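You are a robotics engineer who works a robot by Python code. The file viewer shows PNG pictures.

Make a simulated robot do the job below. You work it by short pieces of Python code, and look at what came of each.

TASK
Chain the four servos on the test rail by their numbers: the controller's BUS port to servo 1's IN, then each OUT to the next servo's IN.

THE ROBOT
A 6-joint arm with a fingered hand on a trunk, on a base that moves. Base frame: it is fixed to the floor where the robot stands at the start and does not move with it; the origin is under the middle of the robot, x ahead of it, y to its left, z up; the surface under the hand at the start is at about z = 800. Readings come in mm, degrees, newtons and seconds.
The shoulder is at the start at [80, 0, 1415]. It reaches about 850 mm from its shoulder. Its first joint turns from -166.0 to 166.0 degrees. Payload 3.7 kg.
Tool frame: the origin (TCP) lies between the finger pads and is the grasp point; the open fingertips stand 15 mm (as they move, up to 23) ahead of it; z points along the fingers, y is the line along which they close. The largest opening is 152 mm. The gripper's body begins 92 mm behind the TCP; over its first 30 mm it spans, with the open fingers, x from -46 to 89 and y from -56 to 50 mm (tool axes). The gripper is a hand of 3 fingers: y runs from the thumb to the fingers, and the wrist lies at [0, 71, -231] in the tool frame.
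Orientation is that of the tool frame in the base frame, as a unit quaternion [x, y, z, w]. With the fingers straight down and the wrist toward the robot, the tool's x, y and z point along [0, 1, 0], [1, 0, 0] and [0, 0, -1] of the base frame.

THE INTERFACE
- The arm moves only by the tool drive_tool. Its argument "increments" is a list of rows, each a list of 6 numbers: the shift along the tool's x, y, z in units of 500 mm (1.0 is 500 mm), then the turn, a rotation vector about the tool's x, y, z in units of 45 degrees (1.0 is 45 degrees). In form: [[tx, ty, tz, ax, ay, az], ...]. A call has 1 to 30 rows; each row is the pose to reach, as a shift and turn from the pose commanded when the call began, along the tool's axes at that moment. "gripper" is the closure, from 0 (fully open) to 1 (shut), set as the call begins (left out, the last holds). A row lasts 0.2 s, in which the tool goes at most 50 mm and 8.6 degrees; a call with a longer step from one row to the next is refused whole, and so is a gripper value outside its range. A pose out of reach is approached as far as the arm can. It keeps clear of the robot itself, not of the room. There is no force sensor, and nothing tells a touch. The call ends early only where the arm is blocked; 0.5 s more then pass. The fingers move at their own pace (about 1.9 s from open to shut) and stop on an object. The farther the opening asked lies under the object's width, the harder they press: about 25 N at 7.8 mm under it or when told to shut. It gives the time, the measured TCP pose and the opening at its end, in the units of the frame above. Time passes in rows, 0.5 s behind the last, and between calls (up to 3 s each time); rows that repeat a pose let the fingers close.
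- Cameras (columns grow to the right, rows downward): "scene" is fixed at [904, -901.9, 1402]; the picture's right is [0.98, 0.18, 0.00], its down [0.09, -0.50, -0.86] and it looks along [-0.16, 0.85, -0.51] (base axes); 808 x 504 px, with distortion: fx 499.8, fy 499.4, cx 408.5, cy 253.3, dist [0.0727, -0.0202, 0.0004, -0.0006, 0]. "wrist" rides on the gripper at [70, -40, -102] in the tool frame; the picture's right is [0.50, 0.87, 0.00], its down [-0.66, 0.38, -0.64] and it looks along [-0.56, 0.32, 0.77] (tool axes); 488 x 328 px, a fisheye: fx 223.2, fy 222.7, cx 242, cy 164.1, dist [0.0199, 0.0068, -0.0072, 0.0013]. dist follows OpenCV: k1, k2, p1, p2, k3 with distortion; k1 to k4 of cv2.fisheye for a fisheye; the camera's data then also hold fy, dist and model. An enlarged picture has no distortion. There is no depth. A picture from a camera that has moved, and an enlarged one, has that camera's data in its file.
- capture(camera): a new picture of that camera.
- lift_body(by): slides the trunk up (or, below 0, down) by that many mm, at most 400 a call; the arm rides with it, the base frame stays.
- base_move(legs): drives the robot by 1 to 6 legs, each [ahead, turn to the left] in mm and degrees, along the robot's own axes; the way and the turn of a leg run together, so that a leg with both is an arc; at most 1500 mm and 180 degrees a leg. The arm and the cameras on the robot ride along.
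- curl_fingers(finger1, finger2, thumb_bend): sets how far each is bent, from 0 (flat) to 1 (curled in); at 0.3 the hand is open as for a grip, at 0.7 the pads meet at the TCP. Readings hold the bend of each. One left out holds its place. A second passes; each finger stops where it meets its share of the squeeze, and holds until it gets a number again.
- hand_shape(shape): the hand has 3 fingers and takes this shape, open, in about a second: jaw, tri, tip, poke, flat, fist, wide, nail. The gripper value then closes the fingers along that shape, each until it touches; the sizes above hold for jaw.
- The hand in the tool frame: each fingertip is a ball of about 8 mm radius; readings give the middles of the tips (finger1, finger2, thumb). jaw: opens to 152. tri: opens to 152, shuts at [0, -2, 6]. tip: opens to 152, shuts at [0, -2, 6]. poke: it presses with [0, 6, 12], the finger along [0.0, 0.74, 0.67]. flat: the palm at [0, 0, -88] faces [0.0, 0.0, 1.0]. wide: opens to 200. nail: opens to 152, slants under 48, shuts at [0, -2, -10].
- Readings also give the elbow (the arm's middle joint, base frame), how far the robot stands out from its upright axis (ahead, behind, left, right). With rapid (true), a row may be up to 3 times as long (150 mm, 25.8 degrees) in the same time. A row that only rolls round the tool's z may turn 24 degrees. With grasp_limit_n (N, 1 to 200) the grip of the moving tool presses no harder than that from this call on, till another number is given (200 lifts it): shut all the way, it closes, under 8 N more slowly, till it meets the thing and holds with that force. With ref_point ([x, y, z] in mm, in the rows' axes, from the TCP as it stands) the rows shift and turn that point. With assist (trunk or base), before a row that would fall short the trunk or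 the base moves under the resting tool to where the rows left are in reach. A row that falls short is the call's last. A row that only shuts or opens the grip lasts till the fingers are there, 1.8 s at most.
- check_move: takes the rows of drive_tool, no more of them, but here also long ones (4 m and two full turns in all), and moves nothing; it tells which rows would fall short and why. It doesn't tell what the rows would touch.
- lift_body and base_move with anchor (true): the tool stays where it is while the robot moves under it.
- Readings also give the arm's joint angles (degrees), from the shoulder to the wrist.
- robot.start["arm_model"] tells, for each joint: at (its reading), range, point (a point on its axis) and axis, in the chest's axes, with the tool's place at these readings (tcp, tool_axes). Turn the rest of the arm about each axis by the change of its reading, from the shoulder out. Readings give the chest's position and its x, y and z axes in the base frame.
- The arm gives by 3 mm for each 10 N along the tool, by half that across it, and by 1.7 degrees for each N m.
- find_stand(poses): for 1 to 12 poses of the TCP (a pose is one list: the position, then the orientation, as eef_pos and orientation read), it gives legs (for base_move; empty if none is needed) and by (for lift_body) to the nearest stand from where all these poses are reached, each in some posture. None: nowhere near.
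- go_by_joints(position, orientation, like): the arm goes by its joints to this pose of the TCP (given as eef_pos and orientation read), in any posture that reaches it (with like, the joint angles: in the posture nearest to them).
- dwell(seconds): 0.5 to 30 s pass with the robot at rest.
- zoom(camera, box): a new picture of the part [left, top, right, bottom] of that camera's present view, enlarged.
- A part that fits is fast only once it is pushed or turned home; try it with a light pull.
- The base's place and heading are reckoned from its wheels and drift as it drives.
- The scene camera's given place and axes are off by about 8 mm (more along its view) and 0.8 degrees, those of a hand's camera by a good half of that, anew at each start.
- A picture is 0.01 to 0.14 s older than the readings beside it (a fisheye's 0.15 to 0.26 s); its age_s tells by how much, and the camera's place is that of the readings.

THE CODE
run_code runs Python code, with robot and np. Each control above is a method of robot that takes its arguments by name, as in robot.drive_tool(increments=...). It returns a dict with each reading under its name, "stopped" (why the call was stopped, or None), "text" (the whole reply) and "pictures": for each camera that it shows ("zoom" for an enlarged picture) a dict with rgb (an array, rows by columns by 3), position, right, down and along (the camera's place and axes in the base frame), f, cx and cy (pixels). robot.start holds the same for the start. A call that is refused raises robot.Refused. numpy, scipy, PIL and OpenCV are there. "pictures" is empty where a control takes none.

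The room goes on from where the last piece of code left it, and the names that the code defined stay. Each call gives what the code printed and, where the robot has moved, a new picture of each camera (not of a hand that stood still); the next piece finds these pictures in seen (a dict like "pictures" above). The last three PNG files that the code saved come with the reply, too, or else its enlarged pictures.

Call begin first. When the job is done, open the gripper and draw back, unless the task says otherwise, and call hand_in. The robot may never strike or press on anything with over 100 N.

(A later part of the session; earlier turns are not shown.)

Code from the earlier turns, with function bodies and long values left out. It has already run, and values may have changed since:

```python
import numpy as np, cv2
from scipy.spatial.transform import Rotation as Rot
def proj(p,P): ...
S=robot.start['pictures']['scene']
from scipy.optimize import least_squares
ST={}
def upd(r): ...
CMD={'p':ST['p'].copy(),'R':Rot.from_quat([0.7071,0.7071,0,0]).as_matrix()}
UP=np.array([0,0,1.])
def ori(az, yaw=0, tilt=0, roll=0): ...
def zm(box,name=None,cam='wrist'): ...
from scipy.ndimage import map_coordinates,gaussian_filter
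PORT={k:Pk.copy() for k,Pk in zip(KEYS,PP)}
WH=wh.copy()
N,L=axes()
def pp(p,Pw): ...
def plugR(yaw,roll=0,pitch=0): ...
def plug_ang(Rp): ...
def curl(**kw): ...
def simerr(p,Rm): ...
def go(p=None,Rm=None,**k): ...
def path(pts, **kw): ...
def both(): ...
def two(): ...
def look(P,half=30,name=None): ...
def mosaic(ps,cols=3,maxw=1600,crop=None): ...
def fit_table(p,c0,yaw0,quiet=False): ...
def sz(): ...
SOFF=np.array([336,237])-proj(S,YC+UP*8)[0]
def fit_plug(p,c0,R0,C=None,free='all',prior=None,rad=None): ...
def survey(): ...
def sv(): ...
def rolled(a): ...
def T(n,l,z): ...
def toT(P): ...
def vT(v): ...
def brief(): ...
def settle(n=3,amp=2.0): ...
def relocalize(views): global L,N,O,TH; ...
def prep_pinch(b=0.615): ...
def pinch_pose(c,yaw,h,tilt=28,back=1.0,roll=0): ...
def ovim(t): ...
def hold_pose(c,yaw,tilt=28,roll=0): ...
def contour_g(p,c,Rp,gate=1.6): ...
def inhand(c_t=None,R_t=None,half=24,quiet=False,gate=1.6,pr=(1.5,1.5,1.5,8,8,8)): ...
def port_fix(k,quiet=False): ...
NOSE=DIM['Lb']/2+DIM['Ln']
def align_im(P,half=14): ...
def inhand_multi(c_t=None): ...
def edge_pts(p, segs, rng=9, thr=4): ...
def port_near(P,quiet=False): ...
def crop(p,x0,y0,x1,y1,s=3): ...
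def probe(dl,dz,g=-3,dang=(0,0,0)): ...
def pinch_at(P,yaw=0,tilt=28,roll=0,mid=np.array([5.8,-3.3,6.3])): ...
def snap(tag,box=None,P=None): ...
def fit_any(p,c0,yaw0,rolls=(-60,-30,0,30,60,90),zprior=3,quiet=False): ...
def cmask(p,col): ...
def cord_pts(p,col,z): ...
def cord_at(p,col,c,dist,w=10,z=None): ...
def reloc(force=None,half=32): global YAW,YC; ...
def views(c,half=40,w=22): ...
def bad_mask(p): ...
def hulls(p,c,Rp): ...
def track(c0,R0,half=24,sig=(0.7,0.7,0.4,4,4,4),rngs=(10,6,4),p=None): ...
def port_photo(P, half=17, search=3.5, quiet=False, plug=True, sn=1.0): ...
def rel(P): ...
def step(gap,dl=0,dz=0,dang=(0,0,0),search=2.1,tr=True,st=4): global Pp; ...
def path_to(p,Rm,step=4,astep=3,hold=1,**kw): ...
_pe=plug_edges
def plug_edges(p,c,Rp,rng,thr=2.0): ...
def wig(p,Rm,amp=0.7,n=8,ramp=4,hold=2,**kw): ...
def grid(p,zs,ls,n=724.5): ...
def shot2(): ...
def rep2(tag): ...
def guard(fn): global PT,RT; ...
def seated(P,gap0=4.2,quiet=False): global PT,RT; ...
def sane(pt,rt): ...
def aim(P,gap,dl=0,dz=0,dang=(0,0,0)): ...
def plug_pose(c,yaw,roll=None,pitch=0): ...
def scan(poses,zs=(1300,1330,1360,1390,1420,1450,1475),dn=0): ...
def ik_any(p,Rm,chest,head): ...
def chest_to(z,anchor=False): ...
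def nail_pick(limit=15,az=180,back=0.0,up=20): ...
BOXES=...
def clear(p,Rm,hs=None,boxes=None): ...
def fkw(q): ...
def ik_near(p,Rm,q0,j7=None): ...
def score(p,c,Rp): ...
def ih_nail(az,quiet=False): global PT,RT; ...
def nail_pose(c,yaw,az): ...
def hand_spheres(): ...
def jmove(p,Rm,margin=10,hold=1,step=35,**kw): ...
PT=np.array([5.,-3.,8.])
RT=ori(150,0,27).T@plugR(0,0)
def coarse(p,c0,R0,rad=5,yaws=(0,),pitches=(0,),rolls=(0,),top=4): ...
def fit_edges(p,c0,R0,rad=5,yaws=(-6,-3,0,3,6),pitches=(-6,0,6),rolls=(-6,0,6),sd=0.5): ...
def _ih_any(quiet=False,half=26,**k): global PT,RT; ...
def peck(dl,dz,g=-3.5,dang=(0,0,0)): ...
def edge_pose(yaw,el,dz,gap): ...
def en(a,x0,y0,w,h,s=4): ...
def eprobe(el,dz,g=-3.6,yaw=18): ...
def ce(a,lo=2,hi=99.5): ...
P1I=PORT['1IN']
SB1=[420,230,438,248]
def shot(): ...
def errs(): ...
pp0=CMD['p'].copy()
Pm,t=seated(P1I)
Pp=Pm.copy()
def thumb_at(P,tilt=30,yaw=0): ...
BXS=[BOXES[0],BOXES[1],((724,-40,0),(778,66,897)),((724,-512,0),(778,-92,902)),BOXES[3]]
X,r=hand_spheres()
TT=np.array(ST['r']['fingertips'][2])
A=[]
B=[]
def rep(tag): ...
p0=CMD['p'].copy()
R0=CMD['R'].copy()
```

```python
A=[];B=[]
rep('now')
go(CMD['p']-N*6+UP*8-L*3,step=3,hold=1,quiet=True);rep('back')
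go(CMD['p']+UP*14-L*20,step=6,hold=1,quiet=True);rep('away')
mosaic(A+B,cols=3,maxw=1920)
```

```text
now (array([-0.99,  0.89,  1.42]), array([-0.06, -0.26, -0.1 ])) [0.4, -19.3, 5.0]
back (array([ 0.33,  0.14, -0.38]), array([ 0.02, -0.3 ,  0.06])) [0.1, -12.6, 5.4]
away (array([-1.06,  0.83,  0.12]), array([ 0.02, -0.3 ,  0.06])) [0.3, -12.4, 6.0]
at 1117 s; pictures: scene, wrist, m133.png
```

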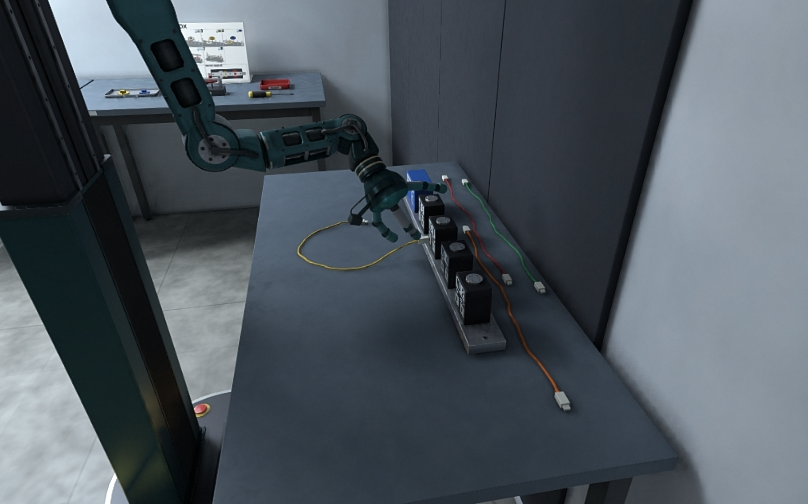

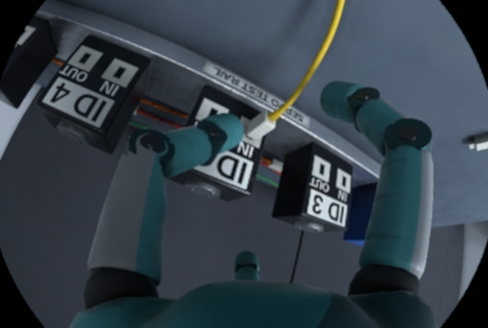

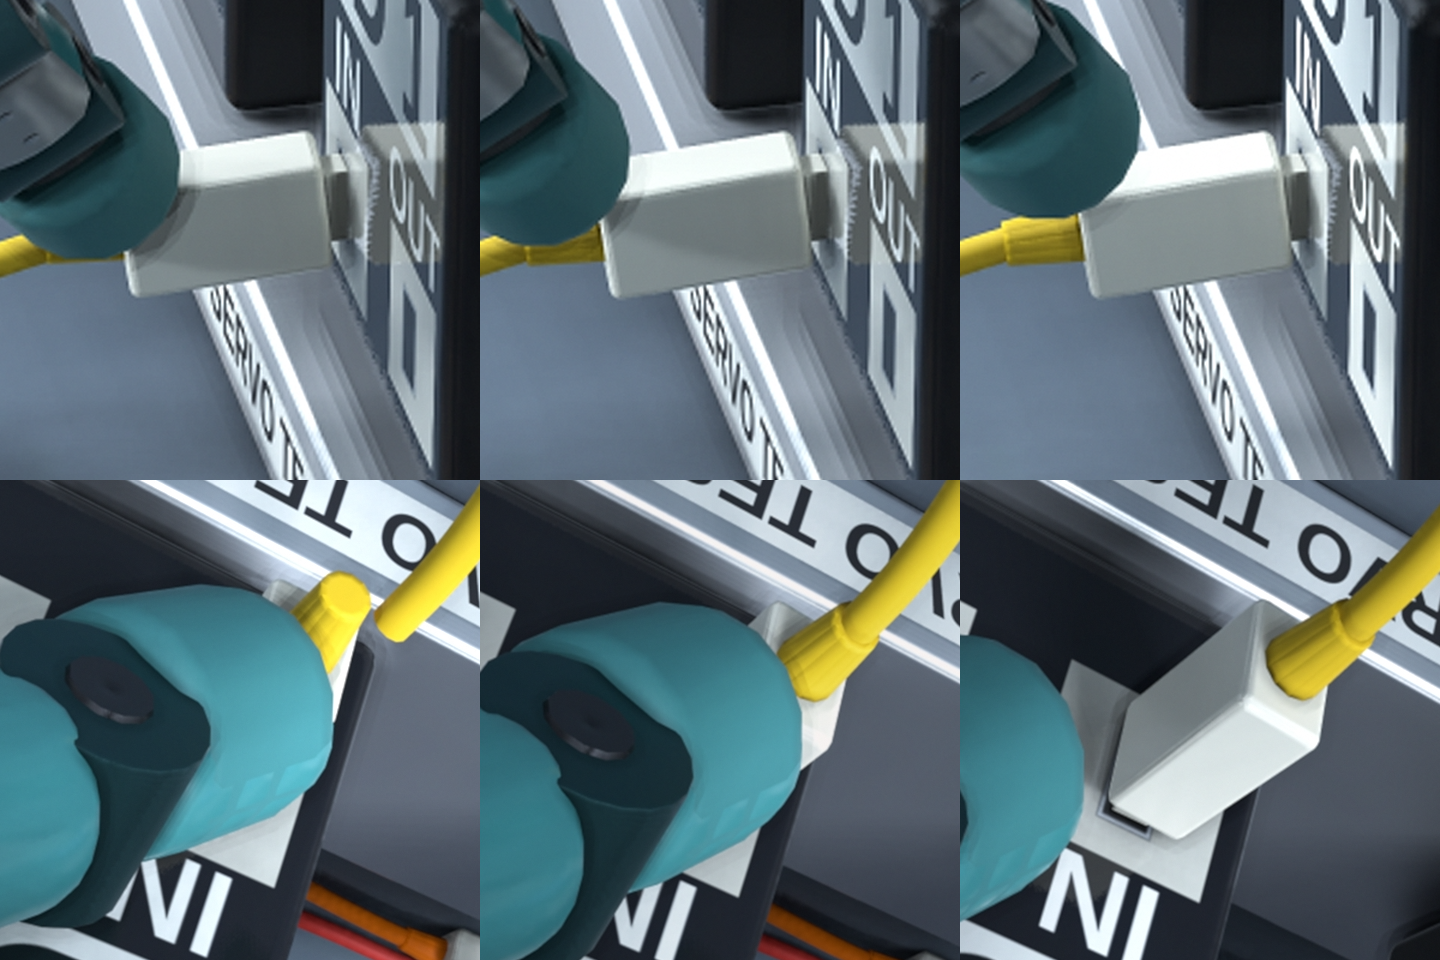

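```python
go(CMD['p']+UP*12-N*5,step=6,quiet=True)
curl(finger1=0.58,thumb_bend=0.58)
go(*pinch_at(P1I-N*42+UP*30,0,28),hold=1,quiet=True)
go(*pinch_at(P1I-N*36+UP*18,0,28),step=8,hold=2,quiet=True)
def seated(P,gap0=3.5,quiet=False,yaws=(-9,-6,-3,0,3,6,9)):
    global PT,RT
    c0=P-N*(gap0+12);PT=(c0-CMD['p'])@CMD['R'];RT=CMD['R'].T@plugR(0,90,0)
    Pm=port_photo(P,search=2.8,sn=1,quiet=True)
    p=look(Pm-N*(gap0+12),24);res=[]
    for y in yaws:
        for pt in (0,5):
            Rp=plugR(y,90,pt);c0=Pm-Rp[:,0]*(gap0+12)
            _,c,Rp,info=track(c0,Rp,p=p,rngs=(8,5,3),sig=(0.8,0.8,0.4,4,4,4))
            E=plug_edges(p,c,Rp,3);r=np.array([abs((pp(p,(c+Rp@e[0])[None])[0]-e[1])@e[2]) for e in E]);res.append((np.exp(-(r/0.8)**2).sum(),c,Rp,info))
    sc,c,Rp,info=max(res,key=lambda r:r[0])
    if not quiet:print('port',toT(Pm),'centre-port',vT(c-Pm),'nose-port',vT(c+Rp[:,0]*NOSE-Pm),plug_ang(Rp),'score %.0f'%sc)
    return Pm,(p,c,Rp,info)
Pm,t=seated(P1I)
mosaic([t[0],ovim(t),zm(SB1,cam='scene')],cols=3,maxw=1900)
```

```text
tips [[28.8, 16.2, 6.0], [-98.8, 56.7, -13.8], [-0.7, -33.8, 6.1]] [0.57, 0.0, 0.57]
port [ 725.69 -225.56  845.12] centre-port [-15.36   1.86  -1.49] nose-port [ 4.3  -0.09 -0.13] [-5.65 90.38  3.94] score 132
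at 1122 s; pictures: scene, wrist, m134.png
```

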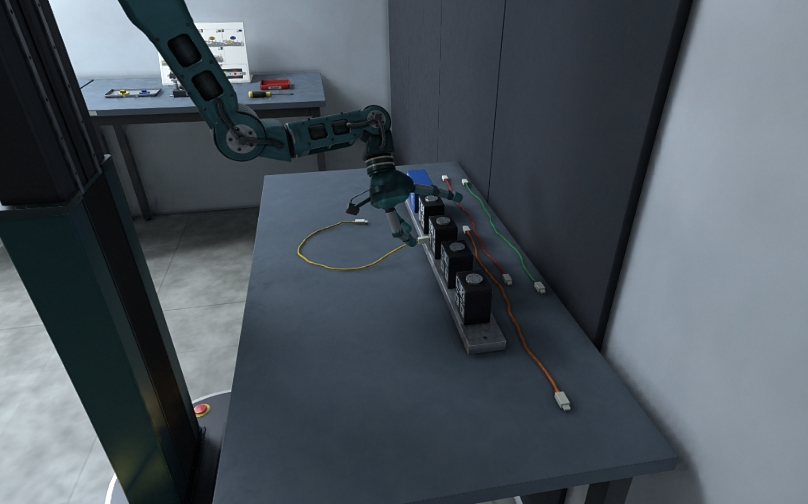

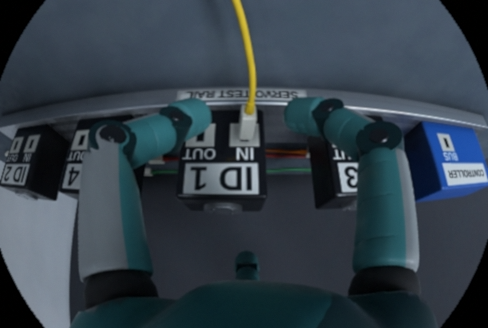

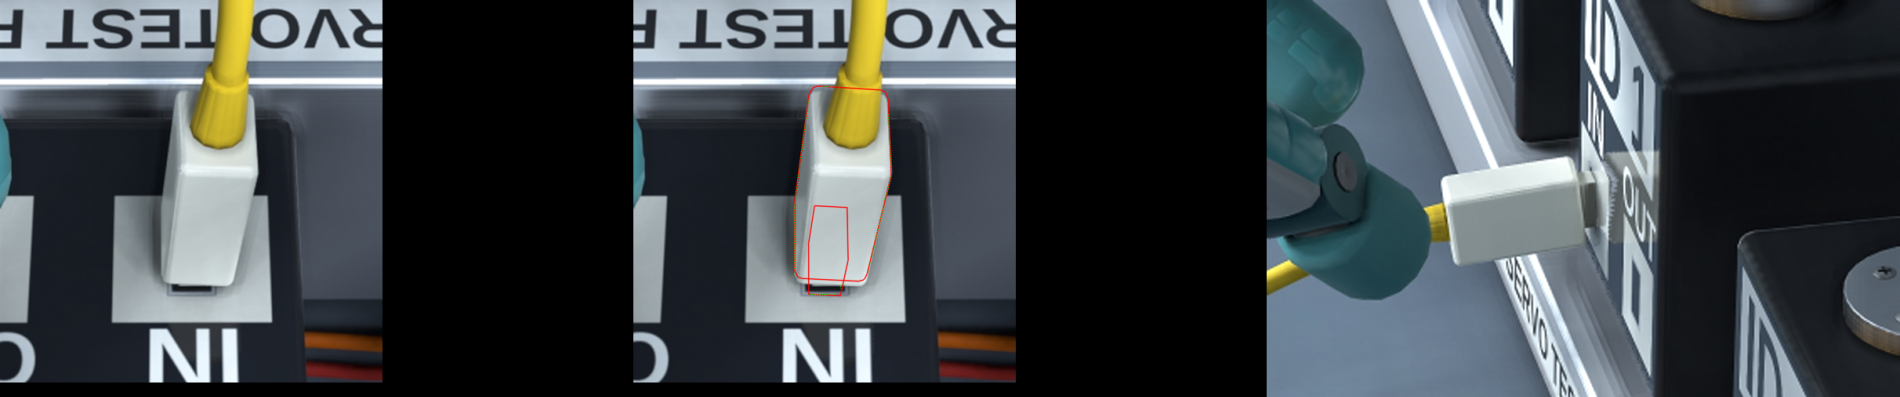

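```python
Pp=Pm.copy();_,c,Rp,_=t
EDGE=c-Rp[:,0]*12+UP*6.8;print(vT(EDGE-Pp))
go(CMD['p']+UP*14-N*8,step=6,quiet=True)
go(CMD['p'],ori(180,0,31),quiet=True)
curl(finger1=0.42,finger2=0.0,thumb_bend=0.67)
def ttip(): return ST['p']+ST['R']@np.array(ST['r']['fingertips'][2])
def thumb_to(Q,n=2,step=4):
    for k in range(n):
        d=Q-ttip()
        if np.linalg.norm(d)<0.6:break
        go(CMD['p']+d,step=step,hold=2,quiet=True)
    print('thumb at',vT(ttip()-Q),ST['r']['fingertips'][2])
Q=EDGE-N*12+UP*4.0+L*6.5
thumb_to(Q+UP*10,1,8);thumb_to(Q,3)
A=[];B=[];rep('free')
p0=CMD['p'].copy();R0=CMD['R'].copy()
path_to(p0+N*7,R0,step=2);rep('7');print(vT(ttip()-EDGE))
path_to(p0+N*9.5+UP*0.5-L*1.2,R0,step=1);rep('9.5');print(vT(ttip()-EDGE))
mosaic(A+B,cols=3,maxw=1920)
```

```text
[-27.27   3.04   4.48]
tips [[52.3, 29.7, 6.0], [-98.8, 56.7, -13.8], [-0.2, -13.7, 5.9]] [0.42, 0.0, 0.67]
thumb at [-1.1  -0.22 -0.3 ] [-0.2, -13.7, 5.9]
thumb at [-0.69 -0.58  1.27] [-0.2, -13.7, 5.9]
free (array([-1.52, -0.18,  0.53]), array([ 0.36, -0.25,  0.16])) [-0.2, -13.7, 5.9]
7 (array([-2.23,  0.81,  0.03]), array([ 0.4 , -0.23,  0.03])) [0.0, -13.0, 4.7]
[-7.23  7.6   5.69]
9.5 (array([-1.98,  1.91,  1.23]), array([ 0.36, -0.25,  0.16])) [0.3, -12.0, 5.8]
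[-4.13  8.51  6.31]
at 1131 s; pictures: scene, wrist, m135.png
```

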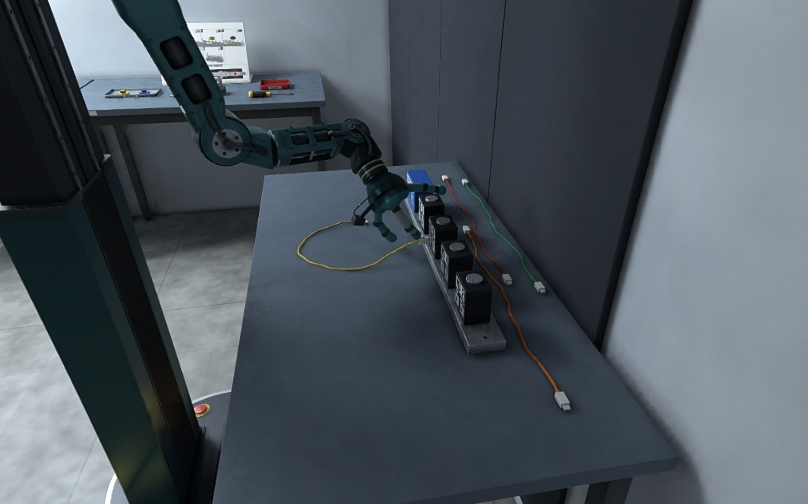

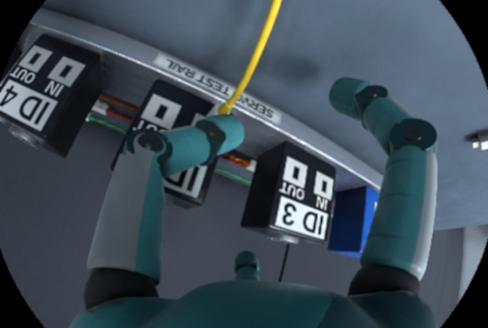

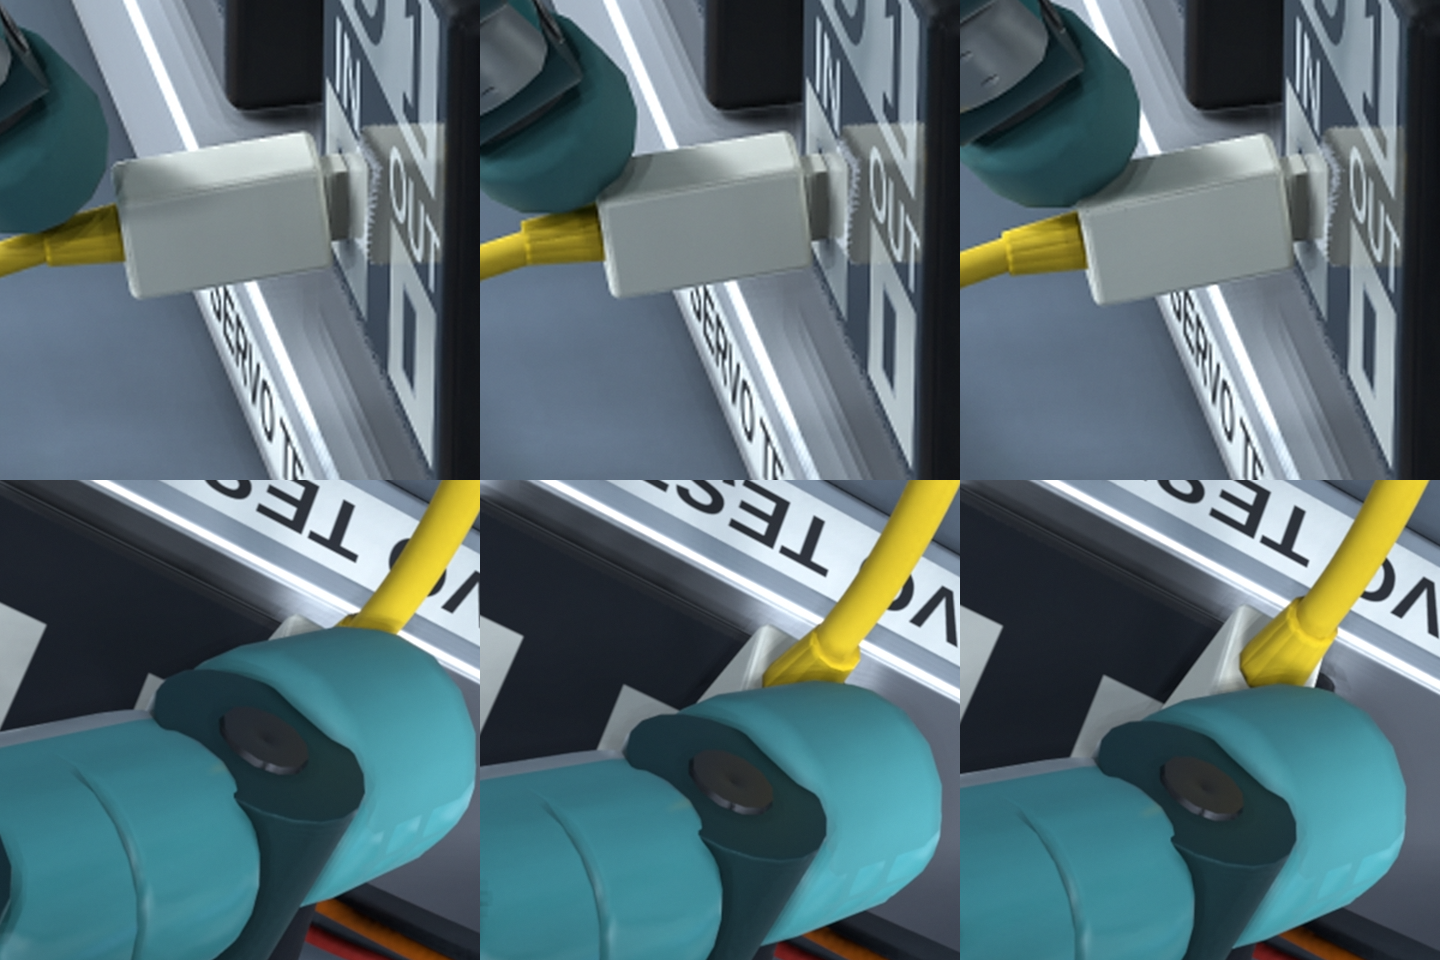

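```python
go(CMD['p']-N*8+UP*8,step=4,quiet=True);go(CMD['p']+UP*14,step=6,quiet=True)
curl(finger1=0.58,thumb_bend=0.58)
go(*pinch_at(P1I-N*42+UP*30,0,28),hold=1,quiet=True)
go(*pinch_at(P1I-N*30+UP*22,0,28),step=8,hold=2,quiet=True)
print(SOFF)
```

```text
tips [[28.3, 16.7, 6.5], [-98.8, 56.7, -13.8], [-0.3, -31.4, 6.7]] [0.57, 0.0, 0.57]
[ 8.79 -8.13]
at 1137 s; pictures: scene, wrist
```

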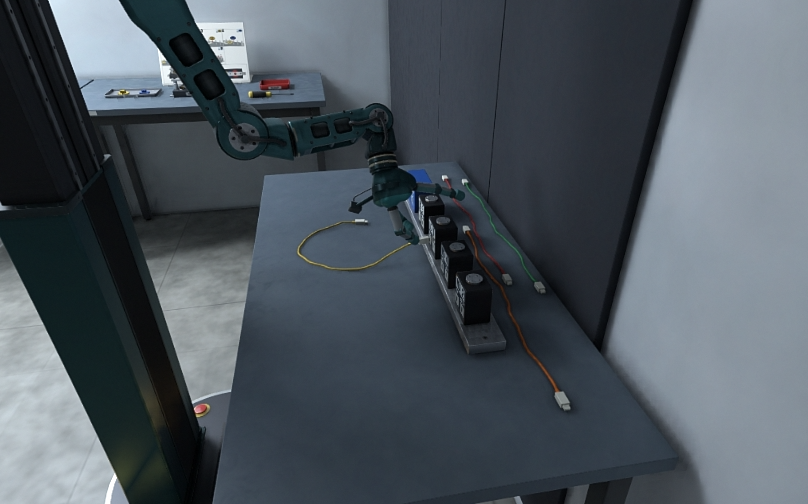

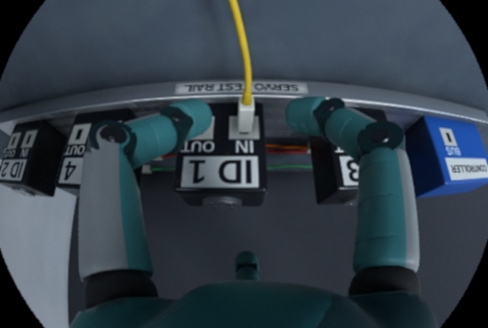

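```python
SC={}  # per port: pixel offset (in scene px) so that the nominal PORT projects right
def szoom(name,w=20):
    P=PORT[name];uv=proj(S,P-N*14)[0]+SOFF;u,v=int(round(uv[0])),int(round(uv[1]))
    p=dict(zm([u-w,v-w*0.6,u+w,v+w*0.6],cam='scene'));k=p['f']/500
    for key in('position','right','down','along'):p[key]=np.array(p[key],float)
    o=SC.get(name,SOFF);p['cx']=p['cx']+o[0]*k;p['cy']=p['cy']+o[1]*k;p['k']=k
    return p
def sq(P,a,b): return np.array([P+L*a*i+UP*b*j for i,j in((1,1),(-1,1),(-1,-1),(1,-1))])
def ovport(p,names,im=None):
    im=np.ascontiguousarray(p['rgb'].copy()) if im is None else im
    for nm in names:
        for a,b in(WH,(2.75,5.15)):
            cv2.polylines(im,[(pp(p,sq(PORT[nm],a,b))*16).astype(np.int32)],True,(255,0,0),1,cv2.LINE_AA,4)
    return im
s=szoom('1IN');print(s['k'],s['rgb'].shape)
mosaic([s['rgb'],ovport(s,['1IN','1OUT'])],cols=2,maxw=1700)
```

```text
16.1288 (507, 808, 3)
at 1137 s; pictures: m136.png
```

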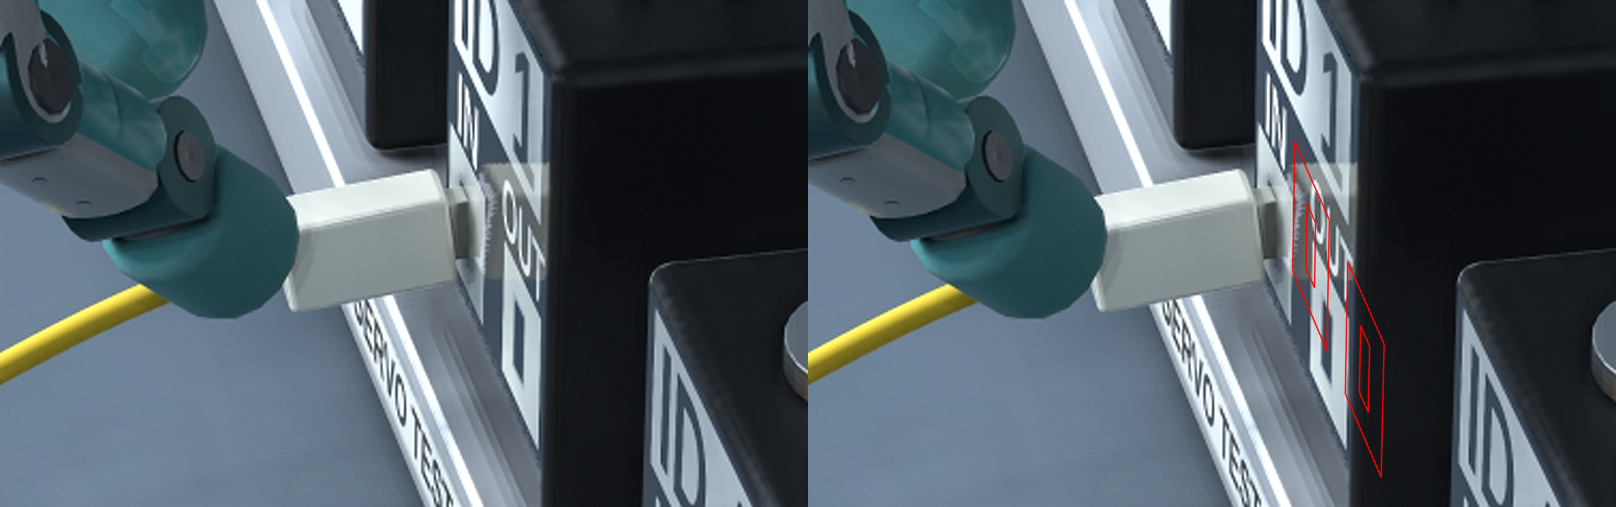

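```python
def scal(name,rng=70):
    SC.pop(name,None);p=szoom(name);g=gaussian_filter(p['rgb'].astype(float).min(2),0.8)
    ll,zz=np.meshgrid(np.arange(-14,14.1,.7),np.arange(-12.5,11.6,.5));ll=ll.ravel();zz=zz.ravel()
    tm=((abs(ll)<WH[0])&(abs(zz)<WH[1])&~((abs(ll)<2.75)&(abs(zz)<5.15))).astype(float);tm-=tm.mean();tm/=np.linalg.norm(tm)
    U=pp(p,PORT[name]+L*ll[:,None]+UP*zz[:,None])
    def cc(dx,dy):
        v=map_coordinates(g,[U[:,1]+dy,U[:,0]+dx],order=1,mode='nearest');v=v-v.mean();return v@tm/(np.linalg.norm(v)+1e-9)
    b=max(((cc(dx,dy),dx,dy) for dx in range(-75,-10,2) for dy in range(-55,10,3)))
    b=max(((cc(b[1]+dx,b[2]+dy),b[1]+dx,b[2]+dy) for dx in np.arange(-2,2.1,.25) for dy in np.arange(-3,3.1,.5)))
    SC[name]=SOFF+np.array(b[1:])/p['k'];print(name,'corr %.2f'%b[0],b[1:],SC[name])
for nm in ['1OUT','4IN','4OUT','2IN','2OUT']: scal(nm)
SC['1IN']=SC['1OUT']+(SC['1OUT']-SC['4OUT'])*34/115
def scene_edges(p,c,Rp,rng):
    q=dict(p);q['rgb']=np.pad(p['rgb'],((0,max(0,p['rgb'].shape[1]-p['rgb'].shape[0])),(0,0),(0,0)))
    return [e for e in _pe(q,c,Rp,rng,2.0) if e[0][0]<12.01]
def sockpose(P,x):
    Rp=plugR(x[3],90+x[5],x[4]);return P+L*x[1]+UP*x[2]-Rp[:,0]*(NOSE-x[0]),Rp
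def fit2(name,x0=(4,0,0,0,0,0),Pm=None,quiet=False,multi=True):
    global PT,RT
    c0,R0_=sockpose(PORT[name] if Pm is None else Pm,np.array(x0,float));PT=(c0-CMD['p'])@CMD['R'];RT=CMD['R'].T@R0_
    try: Pw=port_photo(PORT[name] if Pm is None else Pm,search=2.8,sn=1,quiet=True)
    except Exception as e: Pw=Pm;print('no port fit')
    w=look(Pw-N*15,24);s=szoom(name);res=[]
    starts=[np.array(x0,float)+[dd,0,0,y,pt,0] for dd in(-1.2,1.2) for y in(-4,0,4) for pt in(-3,3)] if multi else [np.array(x0,float)]
    for x in starts:
        for rng in(9,6,4,3):
            Ew=[e for e in _pe(w,*sockpose(Pw,x),rng,2.0) if e[0][0]<12.01];Es=scene_edges(s,*sockpose(PORT[name],x),rng)
            D=[(p_,P_,np.array([e[0] for e in E]),np.array([e[1] for e in E]),np.array([e[2] for e in E]),np.linalg.norm(P_-p_['position'])/p_['f']) for p_,P_,E in((w,Pw,Ew),(s,PORT[name],Es)) if len(E)>3]
            def rs(x):
                return [((pp(p_,sockpose(P_,x)[0]+X@sockpose(P_,x)[1].T)-U)*Nn).sum(1)*mm for p_,P_,X,U,Nn,mm in D]
            def f(x):
                r=np.concatenate(rs(x));sc=rng/4*0.12
                return np.r_[np.sign(r)*np.sqrt(np.log1p((r/sc)**2))*0.6,x[1]/0.25,x[2]/0.35,x[3]/8,x[4]/8,x[5]/4]
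            if D:x=least_squares(f,x).x
        if D:res.append((np.exp(-(np.concatenate(rs(x))/0.12)**2).sum(),x,[len(d[2]) for d in D]))
    sc,x,ns=max(res,key=lambda r:r[0])
    if not quiet:print('%s depth %.1f  l %.1f z %.1f  yaw %.1f pitch %.1f roll %.1f'%(name,*x),'score %.0f'%sc,ns,'port',np.round(vT(Pw-PORT[name]),1))
    ims=[]
    for p_,P_ in((w,Pw),(s,PORT[name])):
        im=np.ascontiguousarray(p_['rgb'].copy());c,Rp=sockpose(P_,x);q=hulls(p_,c,Rp)[0][0]
        cv2.polylines(im,[(q*16).astype(np.int32)],True,(255,0,0),1,cv2.LINE_AA,4);ims.append(im)
    return x,Pw,[ims[0][4:484,4:484],ims[1][14:494,160:640]]
x,Pw,ims=fit2('1IN',(5,0,0,-4,2,0));mosaic(ims+[ovport(szoom('1IN'),['1IN','1OUT'])[14:494,160:640]],cols=3)
```

```text
1OUT corr 0.89 (np.float64(-36.0), np.float64(-26.0)) [ 6.56 -9.74]
4IN corr 0.88 (np.float64(-33.0), np.float64(-31.0)) [  6.75 -10.05]
4OUT corr 0.90 (np.float64(-32.25), np.float64(-35.0)) [  6.79 -10.3 ]
2IN corr 0.86 (np.float64(-28.75), np.float64(-42.0)) [  7.01 -10.73]
2OUT corr 0.91 (np.float64(-28.25), np.float64(-47.5)) [  7.04 -11.07]
1IN depth 5.6  l 0.2 z -0.1  yaw -3.1 pitch 7.9 roll 0.0 score 217 [167, 86] port [ 1.4 -2.  -0.1]
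at 1137 s; pictures: m137.png
```

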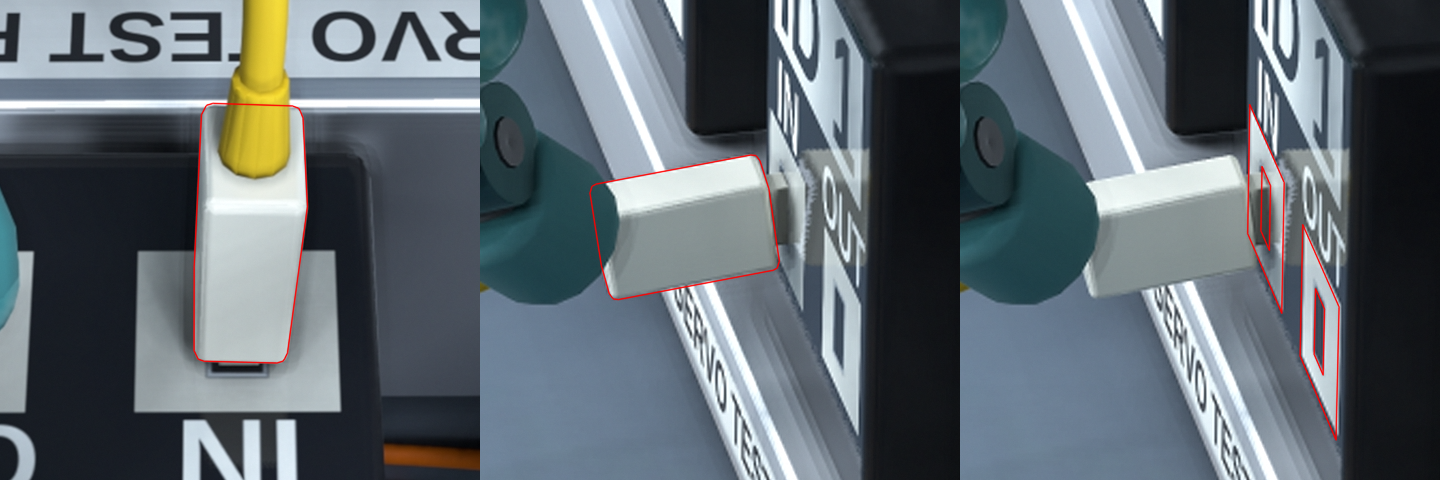

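```python
Pp=Pw.copy();c,Rp=sockpose(Pp,x);G=c-Rp[:,0]*4
curl(finger1=0.625,thumb_bend=0.625)
go(*pinch_at(G+UP*10,0,28),step=5,quiet=True);go(*pinch_at(G,0,28),step=4,hold=2,quiet=True)
def tipmid(): 
    tp=np.array(ST['r']['fingertips']);return ST['p']+ST['R']@((tp[0]+tp[2])/2)
print(vT(tipmid()-G))
upd(robot.drive_tool(increments=[[0]*6],grasp_limit_n=60))
curl(finger1=0.70,thumb_bend=0.70);print(vT(tipmid()-G))
IM=[]
def st(tag,name,multi=False):
    global XS
    XS,Pw,ims=fit2(name,XS,Pm=Pp,multi=multi);IM.append(ims);tp=ST['r']['fingertips'];print('   ',tag,errs()[0],tp[0],tp[2])
def show(cols=None):
    mosaic([i[0] for i in IM]+[i[1] for i in IM],cols=len(IM),maxw=1600);IM.clear()
XS=x.copy();st('closed','1IN',True)
def square_up(arm=18,gain=1.0):
    d=L*np.radians(XS[3])*arm*gain+UP*np.radians(XS[4])*arm*gain
    path_to(CMD['p']+d,CMD['R'],step=1.0,hold=1)
square_up();st('sq1','1IN',True)
square_up();st('sq2','1IN',True)
show()
```

```text
tips [[19.9, 12.0, 6.0], [-98.8, 56.7, -13.8], [0.2, -24.4, 5.8]] [0.62, 0.0, 0.61]
[-5.31  0.49 -1.3 ]
tips [[12.3, 6.9, 8.0], [-98.8, 56.7, -13.8], [0.0, -10.3, 5.8]] [0.66, 0.0, 0.69]
[-0.92  0.37  0.37]
1IN depth 5.3  l 0.2 z -0.1  yaw -2.8 pitch 5.0 roll -1.5 score 66 [51, 25] port [ 2.7 -1.1 -0.8]
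    closed [-1.64 -1.19  0.67] [12.3, 6.9, 8.0] [0.0, -10.3, 5.8]
1IN depth 5.3  l 0.1 z 0.0  yaw -2.6 pitch 2.9 roll -3.8 score 60 [47, 29] port [ 2.3 -1.5  1.1]
    sq1 [-1.16  0.35 -0.41] [12.3, 6.9, 8.0] [0.0, -10.3, 5.8]
1IN depth 5.2  l -0.0 z 0.1  yaw -1.8 pitch 1.4 roll -4.7 score 55 [44, 27] port [ 2.4 -1.6  1.2]
    sq2 [-1.27  0.9  -1.23] [12.3, 6.9, 8.0] [0.0, -10.3, 5.8]
at 1143 s; pictures: scene, wrist, m138.png
```

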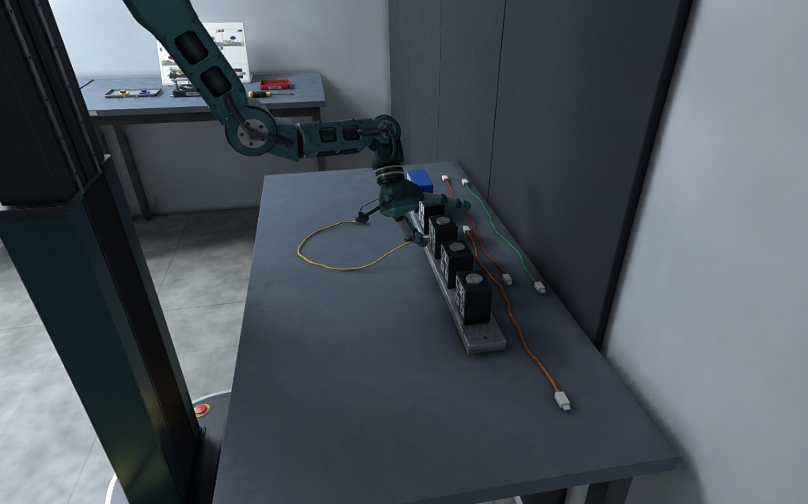

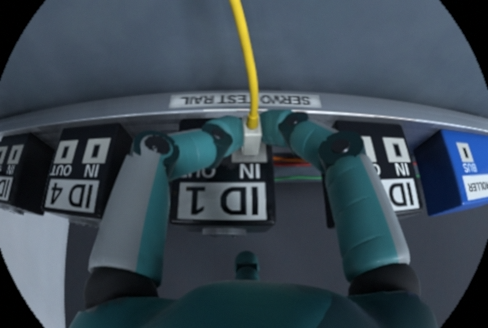

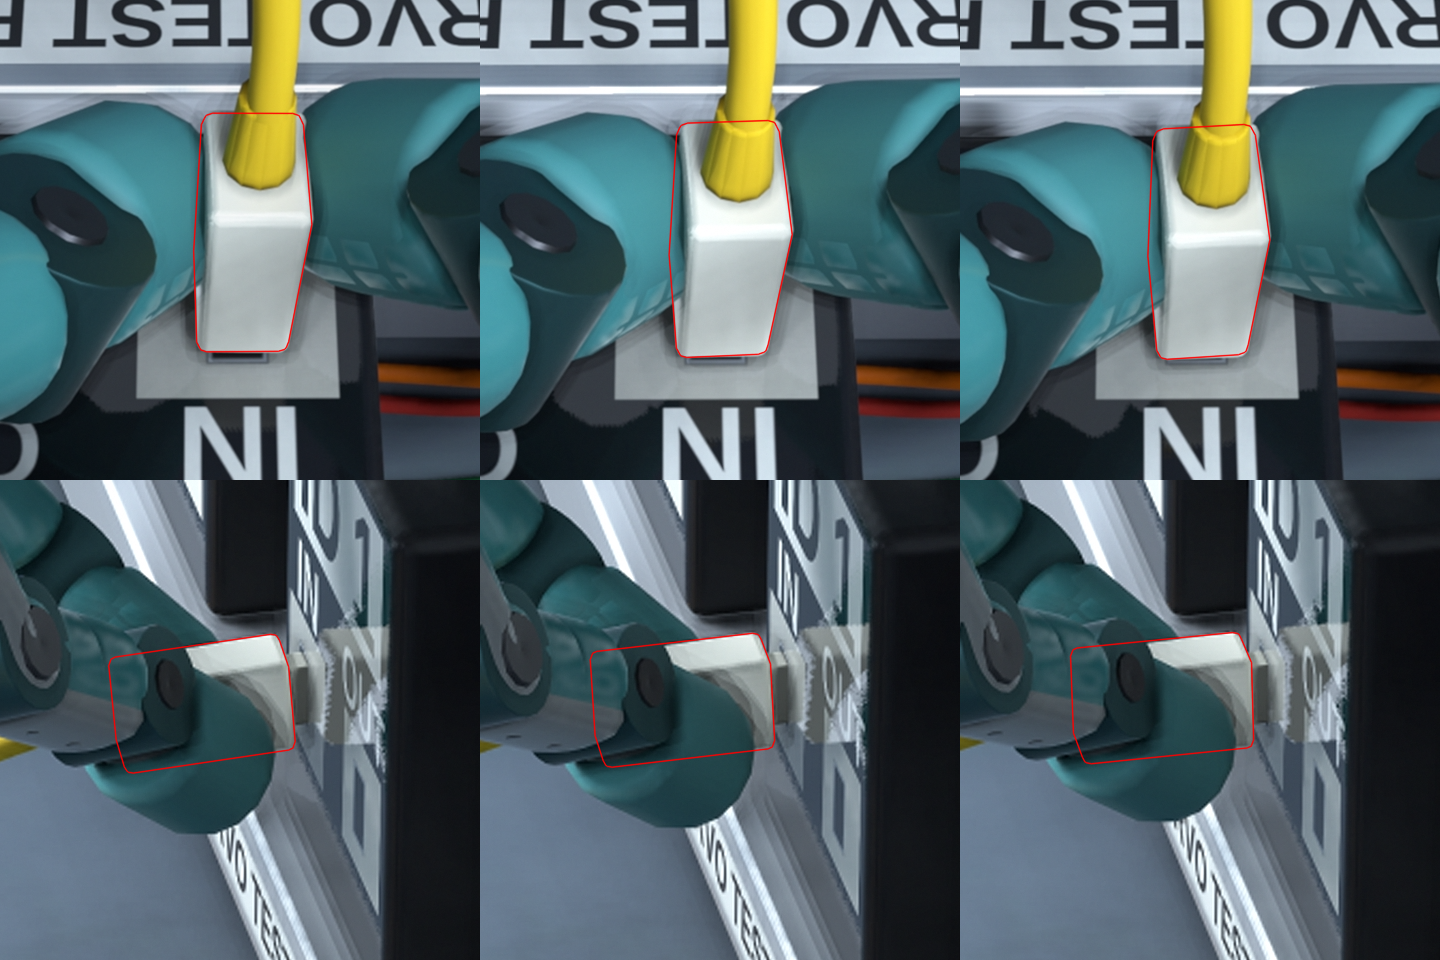

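```python
def roll_by(deg):
    Rr=Rot.from_rotvec(N*np.radians(deg)).as_matrix();path_to(Pp+Rr@(CMD['p']-Pp),Rr@CMD['R'],hold=1)
roll_by(4);square_up();st('roll','1IN',True)
wig(CMD['p']+N*3,CMD['R'],amp=0.6);st('+3','1IN',True)
wig(CMD['p']+N*2,CMD['R'],amp=0.8);st('+5','1IN',True)
show()
```

```text
1IN depth 5.3  l -0.0 z 0.3  yaw -2.0 pitch -0.7 roll -5.1 score 49 [45, 26] port [ 2.3 -1.7  0.8]
    roll [-2.38  1.43 -0.8 ] [13.1, 7.5, 8.0] [-0.9, -9.3, 5.6]
1IN depth 6.8  l 0.5 z -0.1  yaw -0.5 pitch -2.1 roll -4.0 score 56 [41, 28] port [ 1.4 -1.9  2.3]
    +3 [-4.18 -1.29  1.1 ] [13.4, 7.3, 9.5] [-0.9, -9.3, 5.6]
1IN depth 7.0  l 0.6 z -0.1  yaw 0.6 pitch -3.1 roll -3.4 score 45 [39, 24] port [ 1.4 -1.5  2.9]
    +5 [-5.52 -0.69 -1.1 ] [13.1, 8.6, 8.6] [0.3, -8.5, 5.6]
at 1148 s; pictures: scene, wrist, m139.png
```

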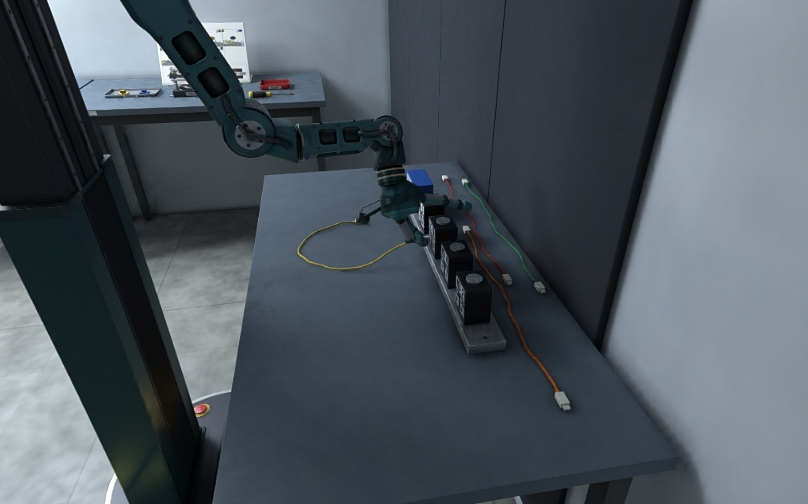

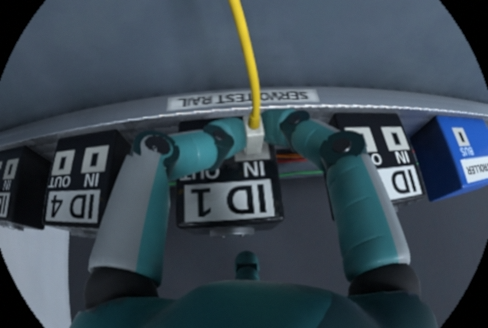

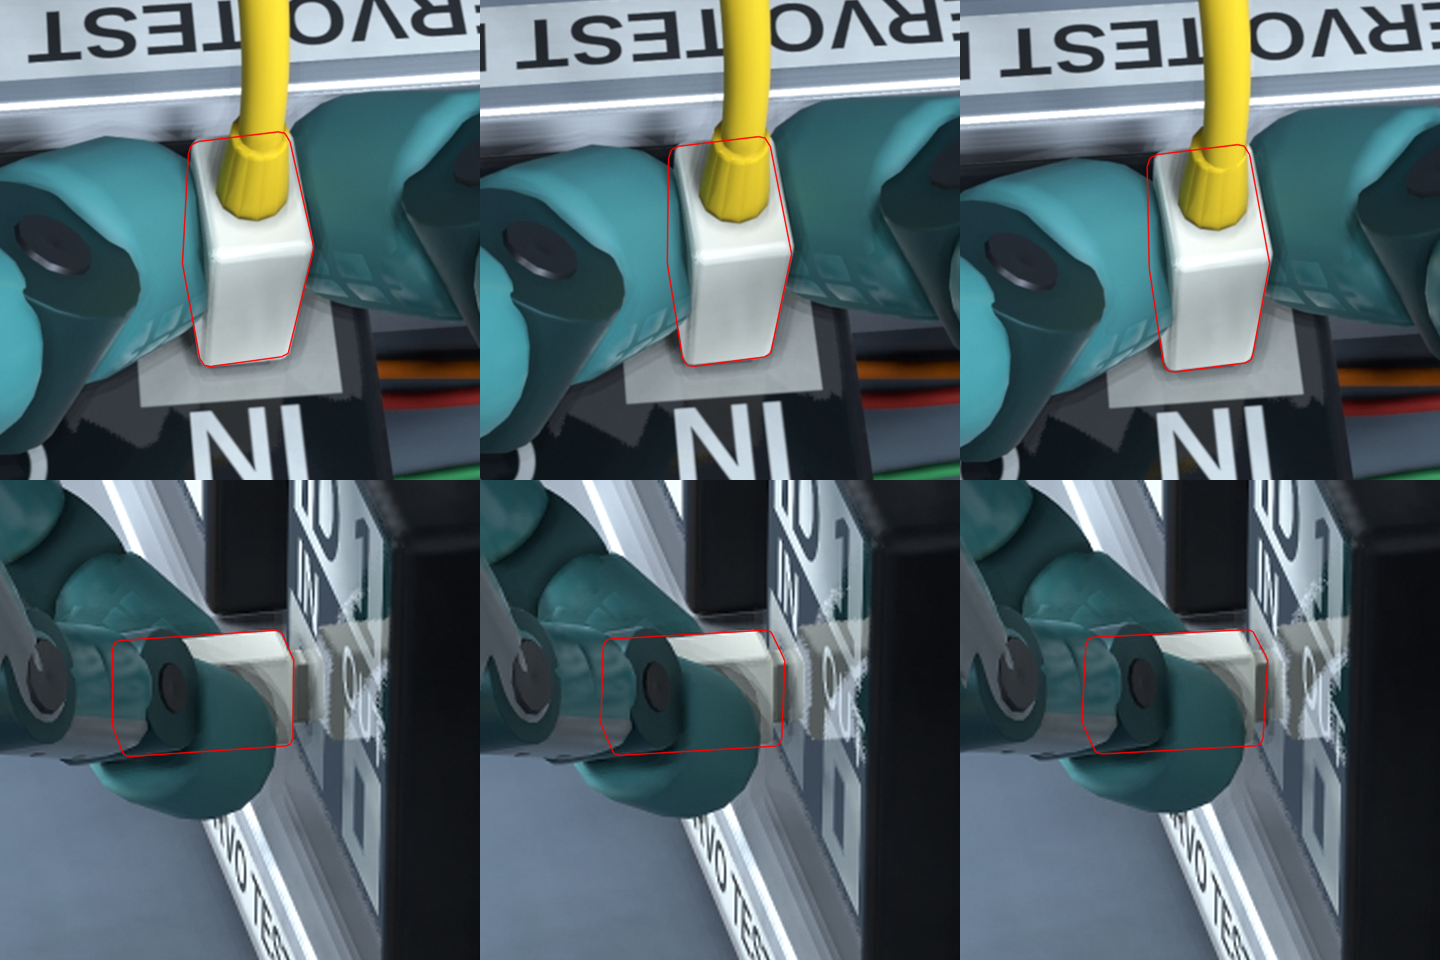

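```python
def rock(axis,amp,cyc=3,adv=0.0):
    p0=CMD['p'].copy();R_=CMD['R'];seq=[.6,1,1,0,-1,-1]+[0,1,1,0,-1,-1]*(cyc-1)+[-.3,0,0]
    path([(p0+axis*amp*s_+N*adv*min(1,(k+1)/(len(seq)-4)),R_) for k,s_ in enumerate(seq)])
def sraw(name,tag):
    s=szoom(name);IM.append([look(Pp-N*15,24)['rgb'][4:484,4:484],cv2.resize(s['rgb'][134:374,300:540],None,fx=2,fy=2,interpolation=cv2.INTER_CUBIC)]);tp=ST['r']['fingertips'];print('   ',tag,errs()[0],tp[0],tp[2])
sraw('1IN','before')
path_to(CMD['p']-UP*0.8,CMD['R'])
rock(UP,2.2,3);sraw('1IN','pitch rock')
rock(L,1.8,3);sraw('1IN','yaw rock')
show()
```

```text
before [-5.52 -0.69 -1.1 ] [13.1, 8.6, 8.6] [0.3, -8.5, 5.6]
    pitch rock [-5.05  0.52 -0.1 ] [13.1, 8.6, 8.6] [-0.3, -7.9, 3.8]
    yaw rock [-4.65  0.15  0.2 ] [13.1, 8.6, 8.6] [-0.3, -7.9, 3.8]
at 1158 s; pictures: scene, wrist, m140.png
```

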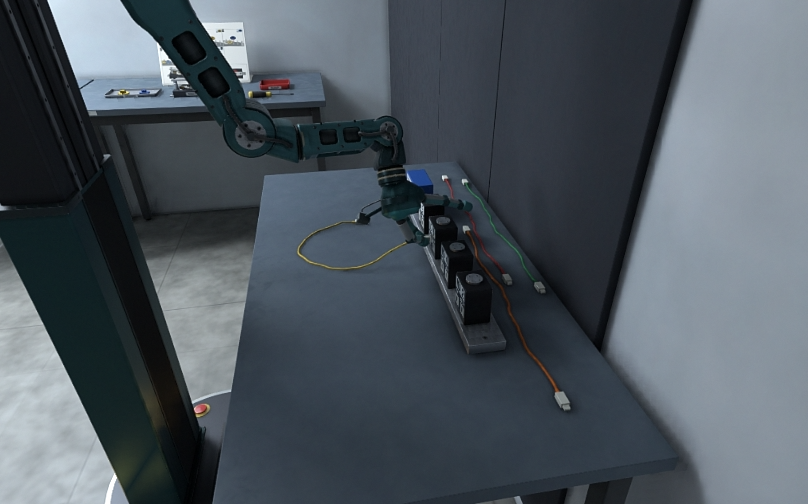

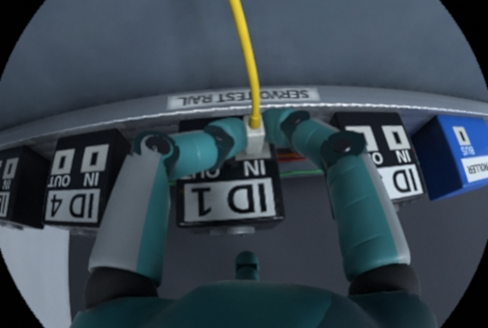

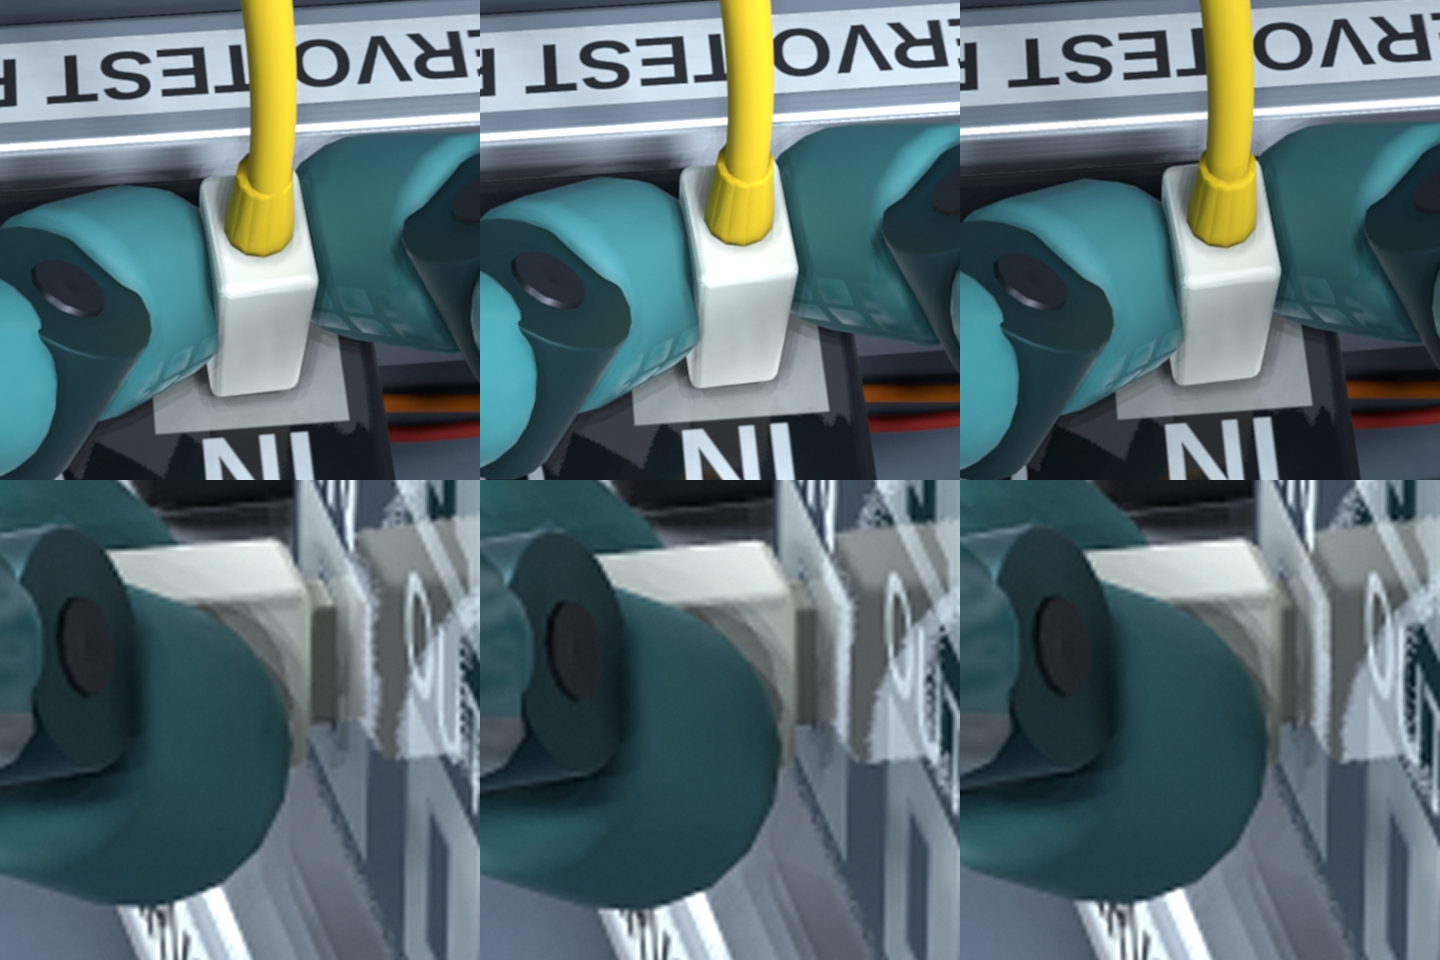

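```python
rock(UP,2.4,4,1.2);sraw('1IN','pitch rock')
rock(UP,2.4,4,0.6);sraw('1IN','pitch rock')
rock(UP,2.4,4,0.4);sraw('1IN','pitch rock')
show()
```

```text
pitch rock [-4.53 -0.04  0.6 ] [14.0, 8.1, 8.8] [0.0, -7.4, 4.2]
    pitch rock [-5.07 -1.25 -0.3 ] [14.0, 8.1, 8.8] [0.0, -7.4, 4.2]
    pitch rock [-5.   -1.43 -0.3 ] [14.0, 8.1, 8.8] [0.0, -7.4, 4.2]
at 1174 s; pictures: scene, wrist, m141.png
```

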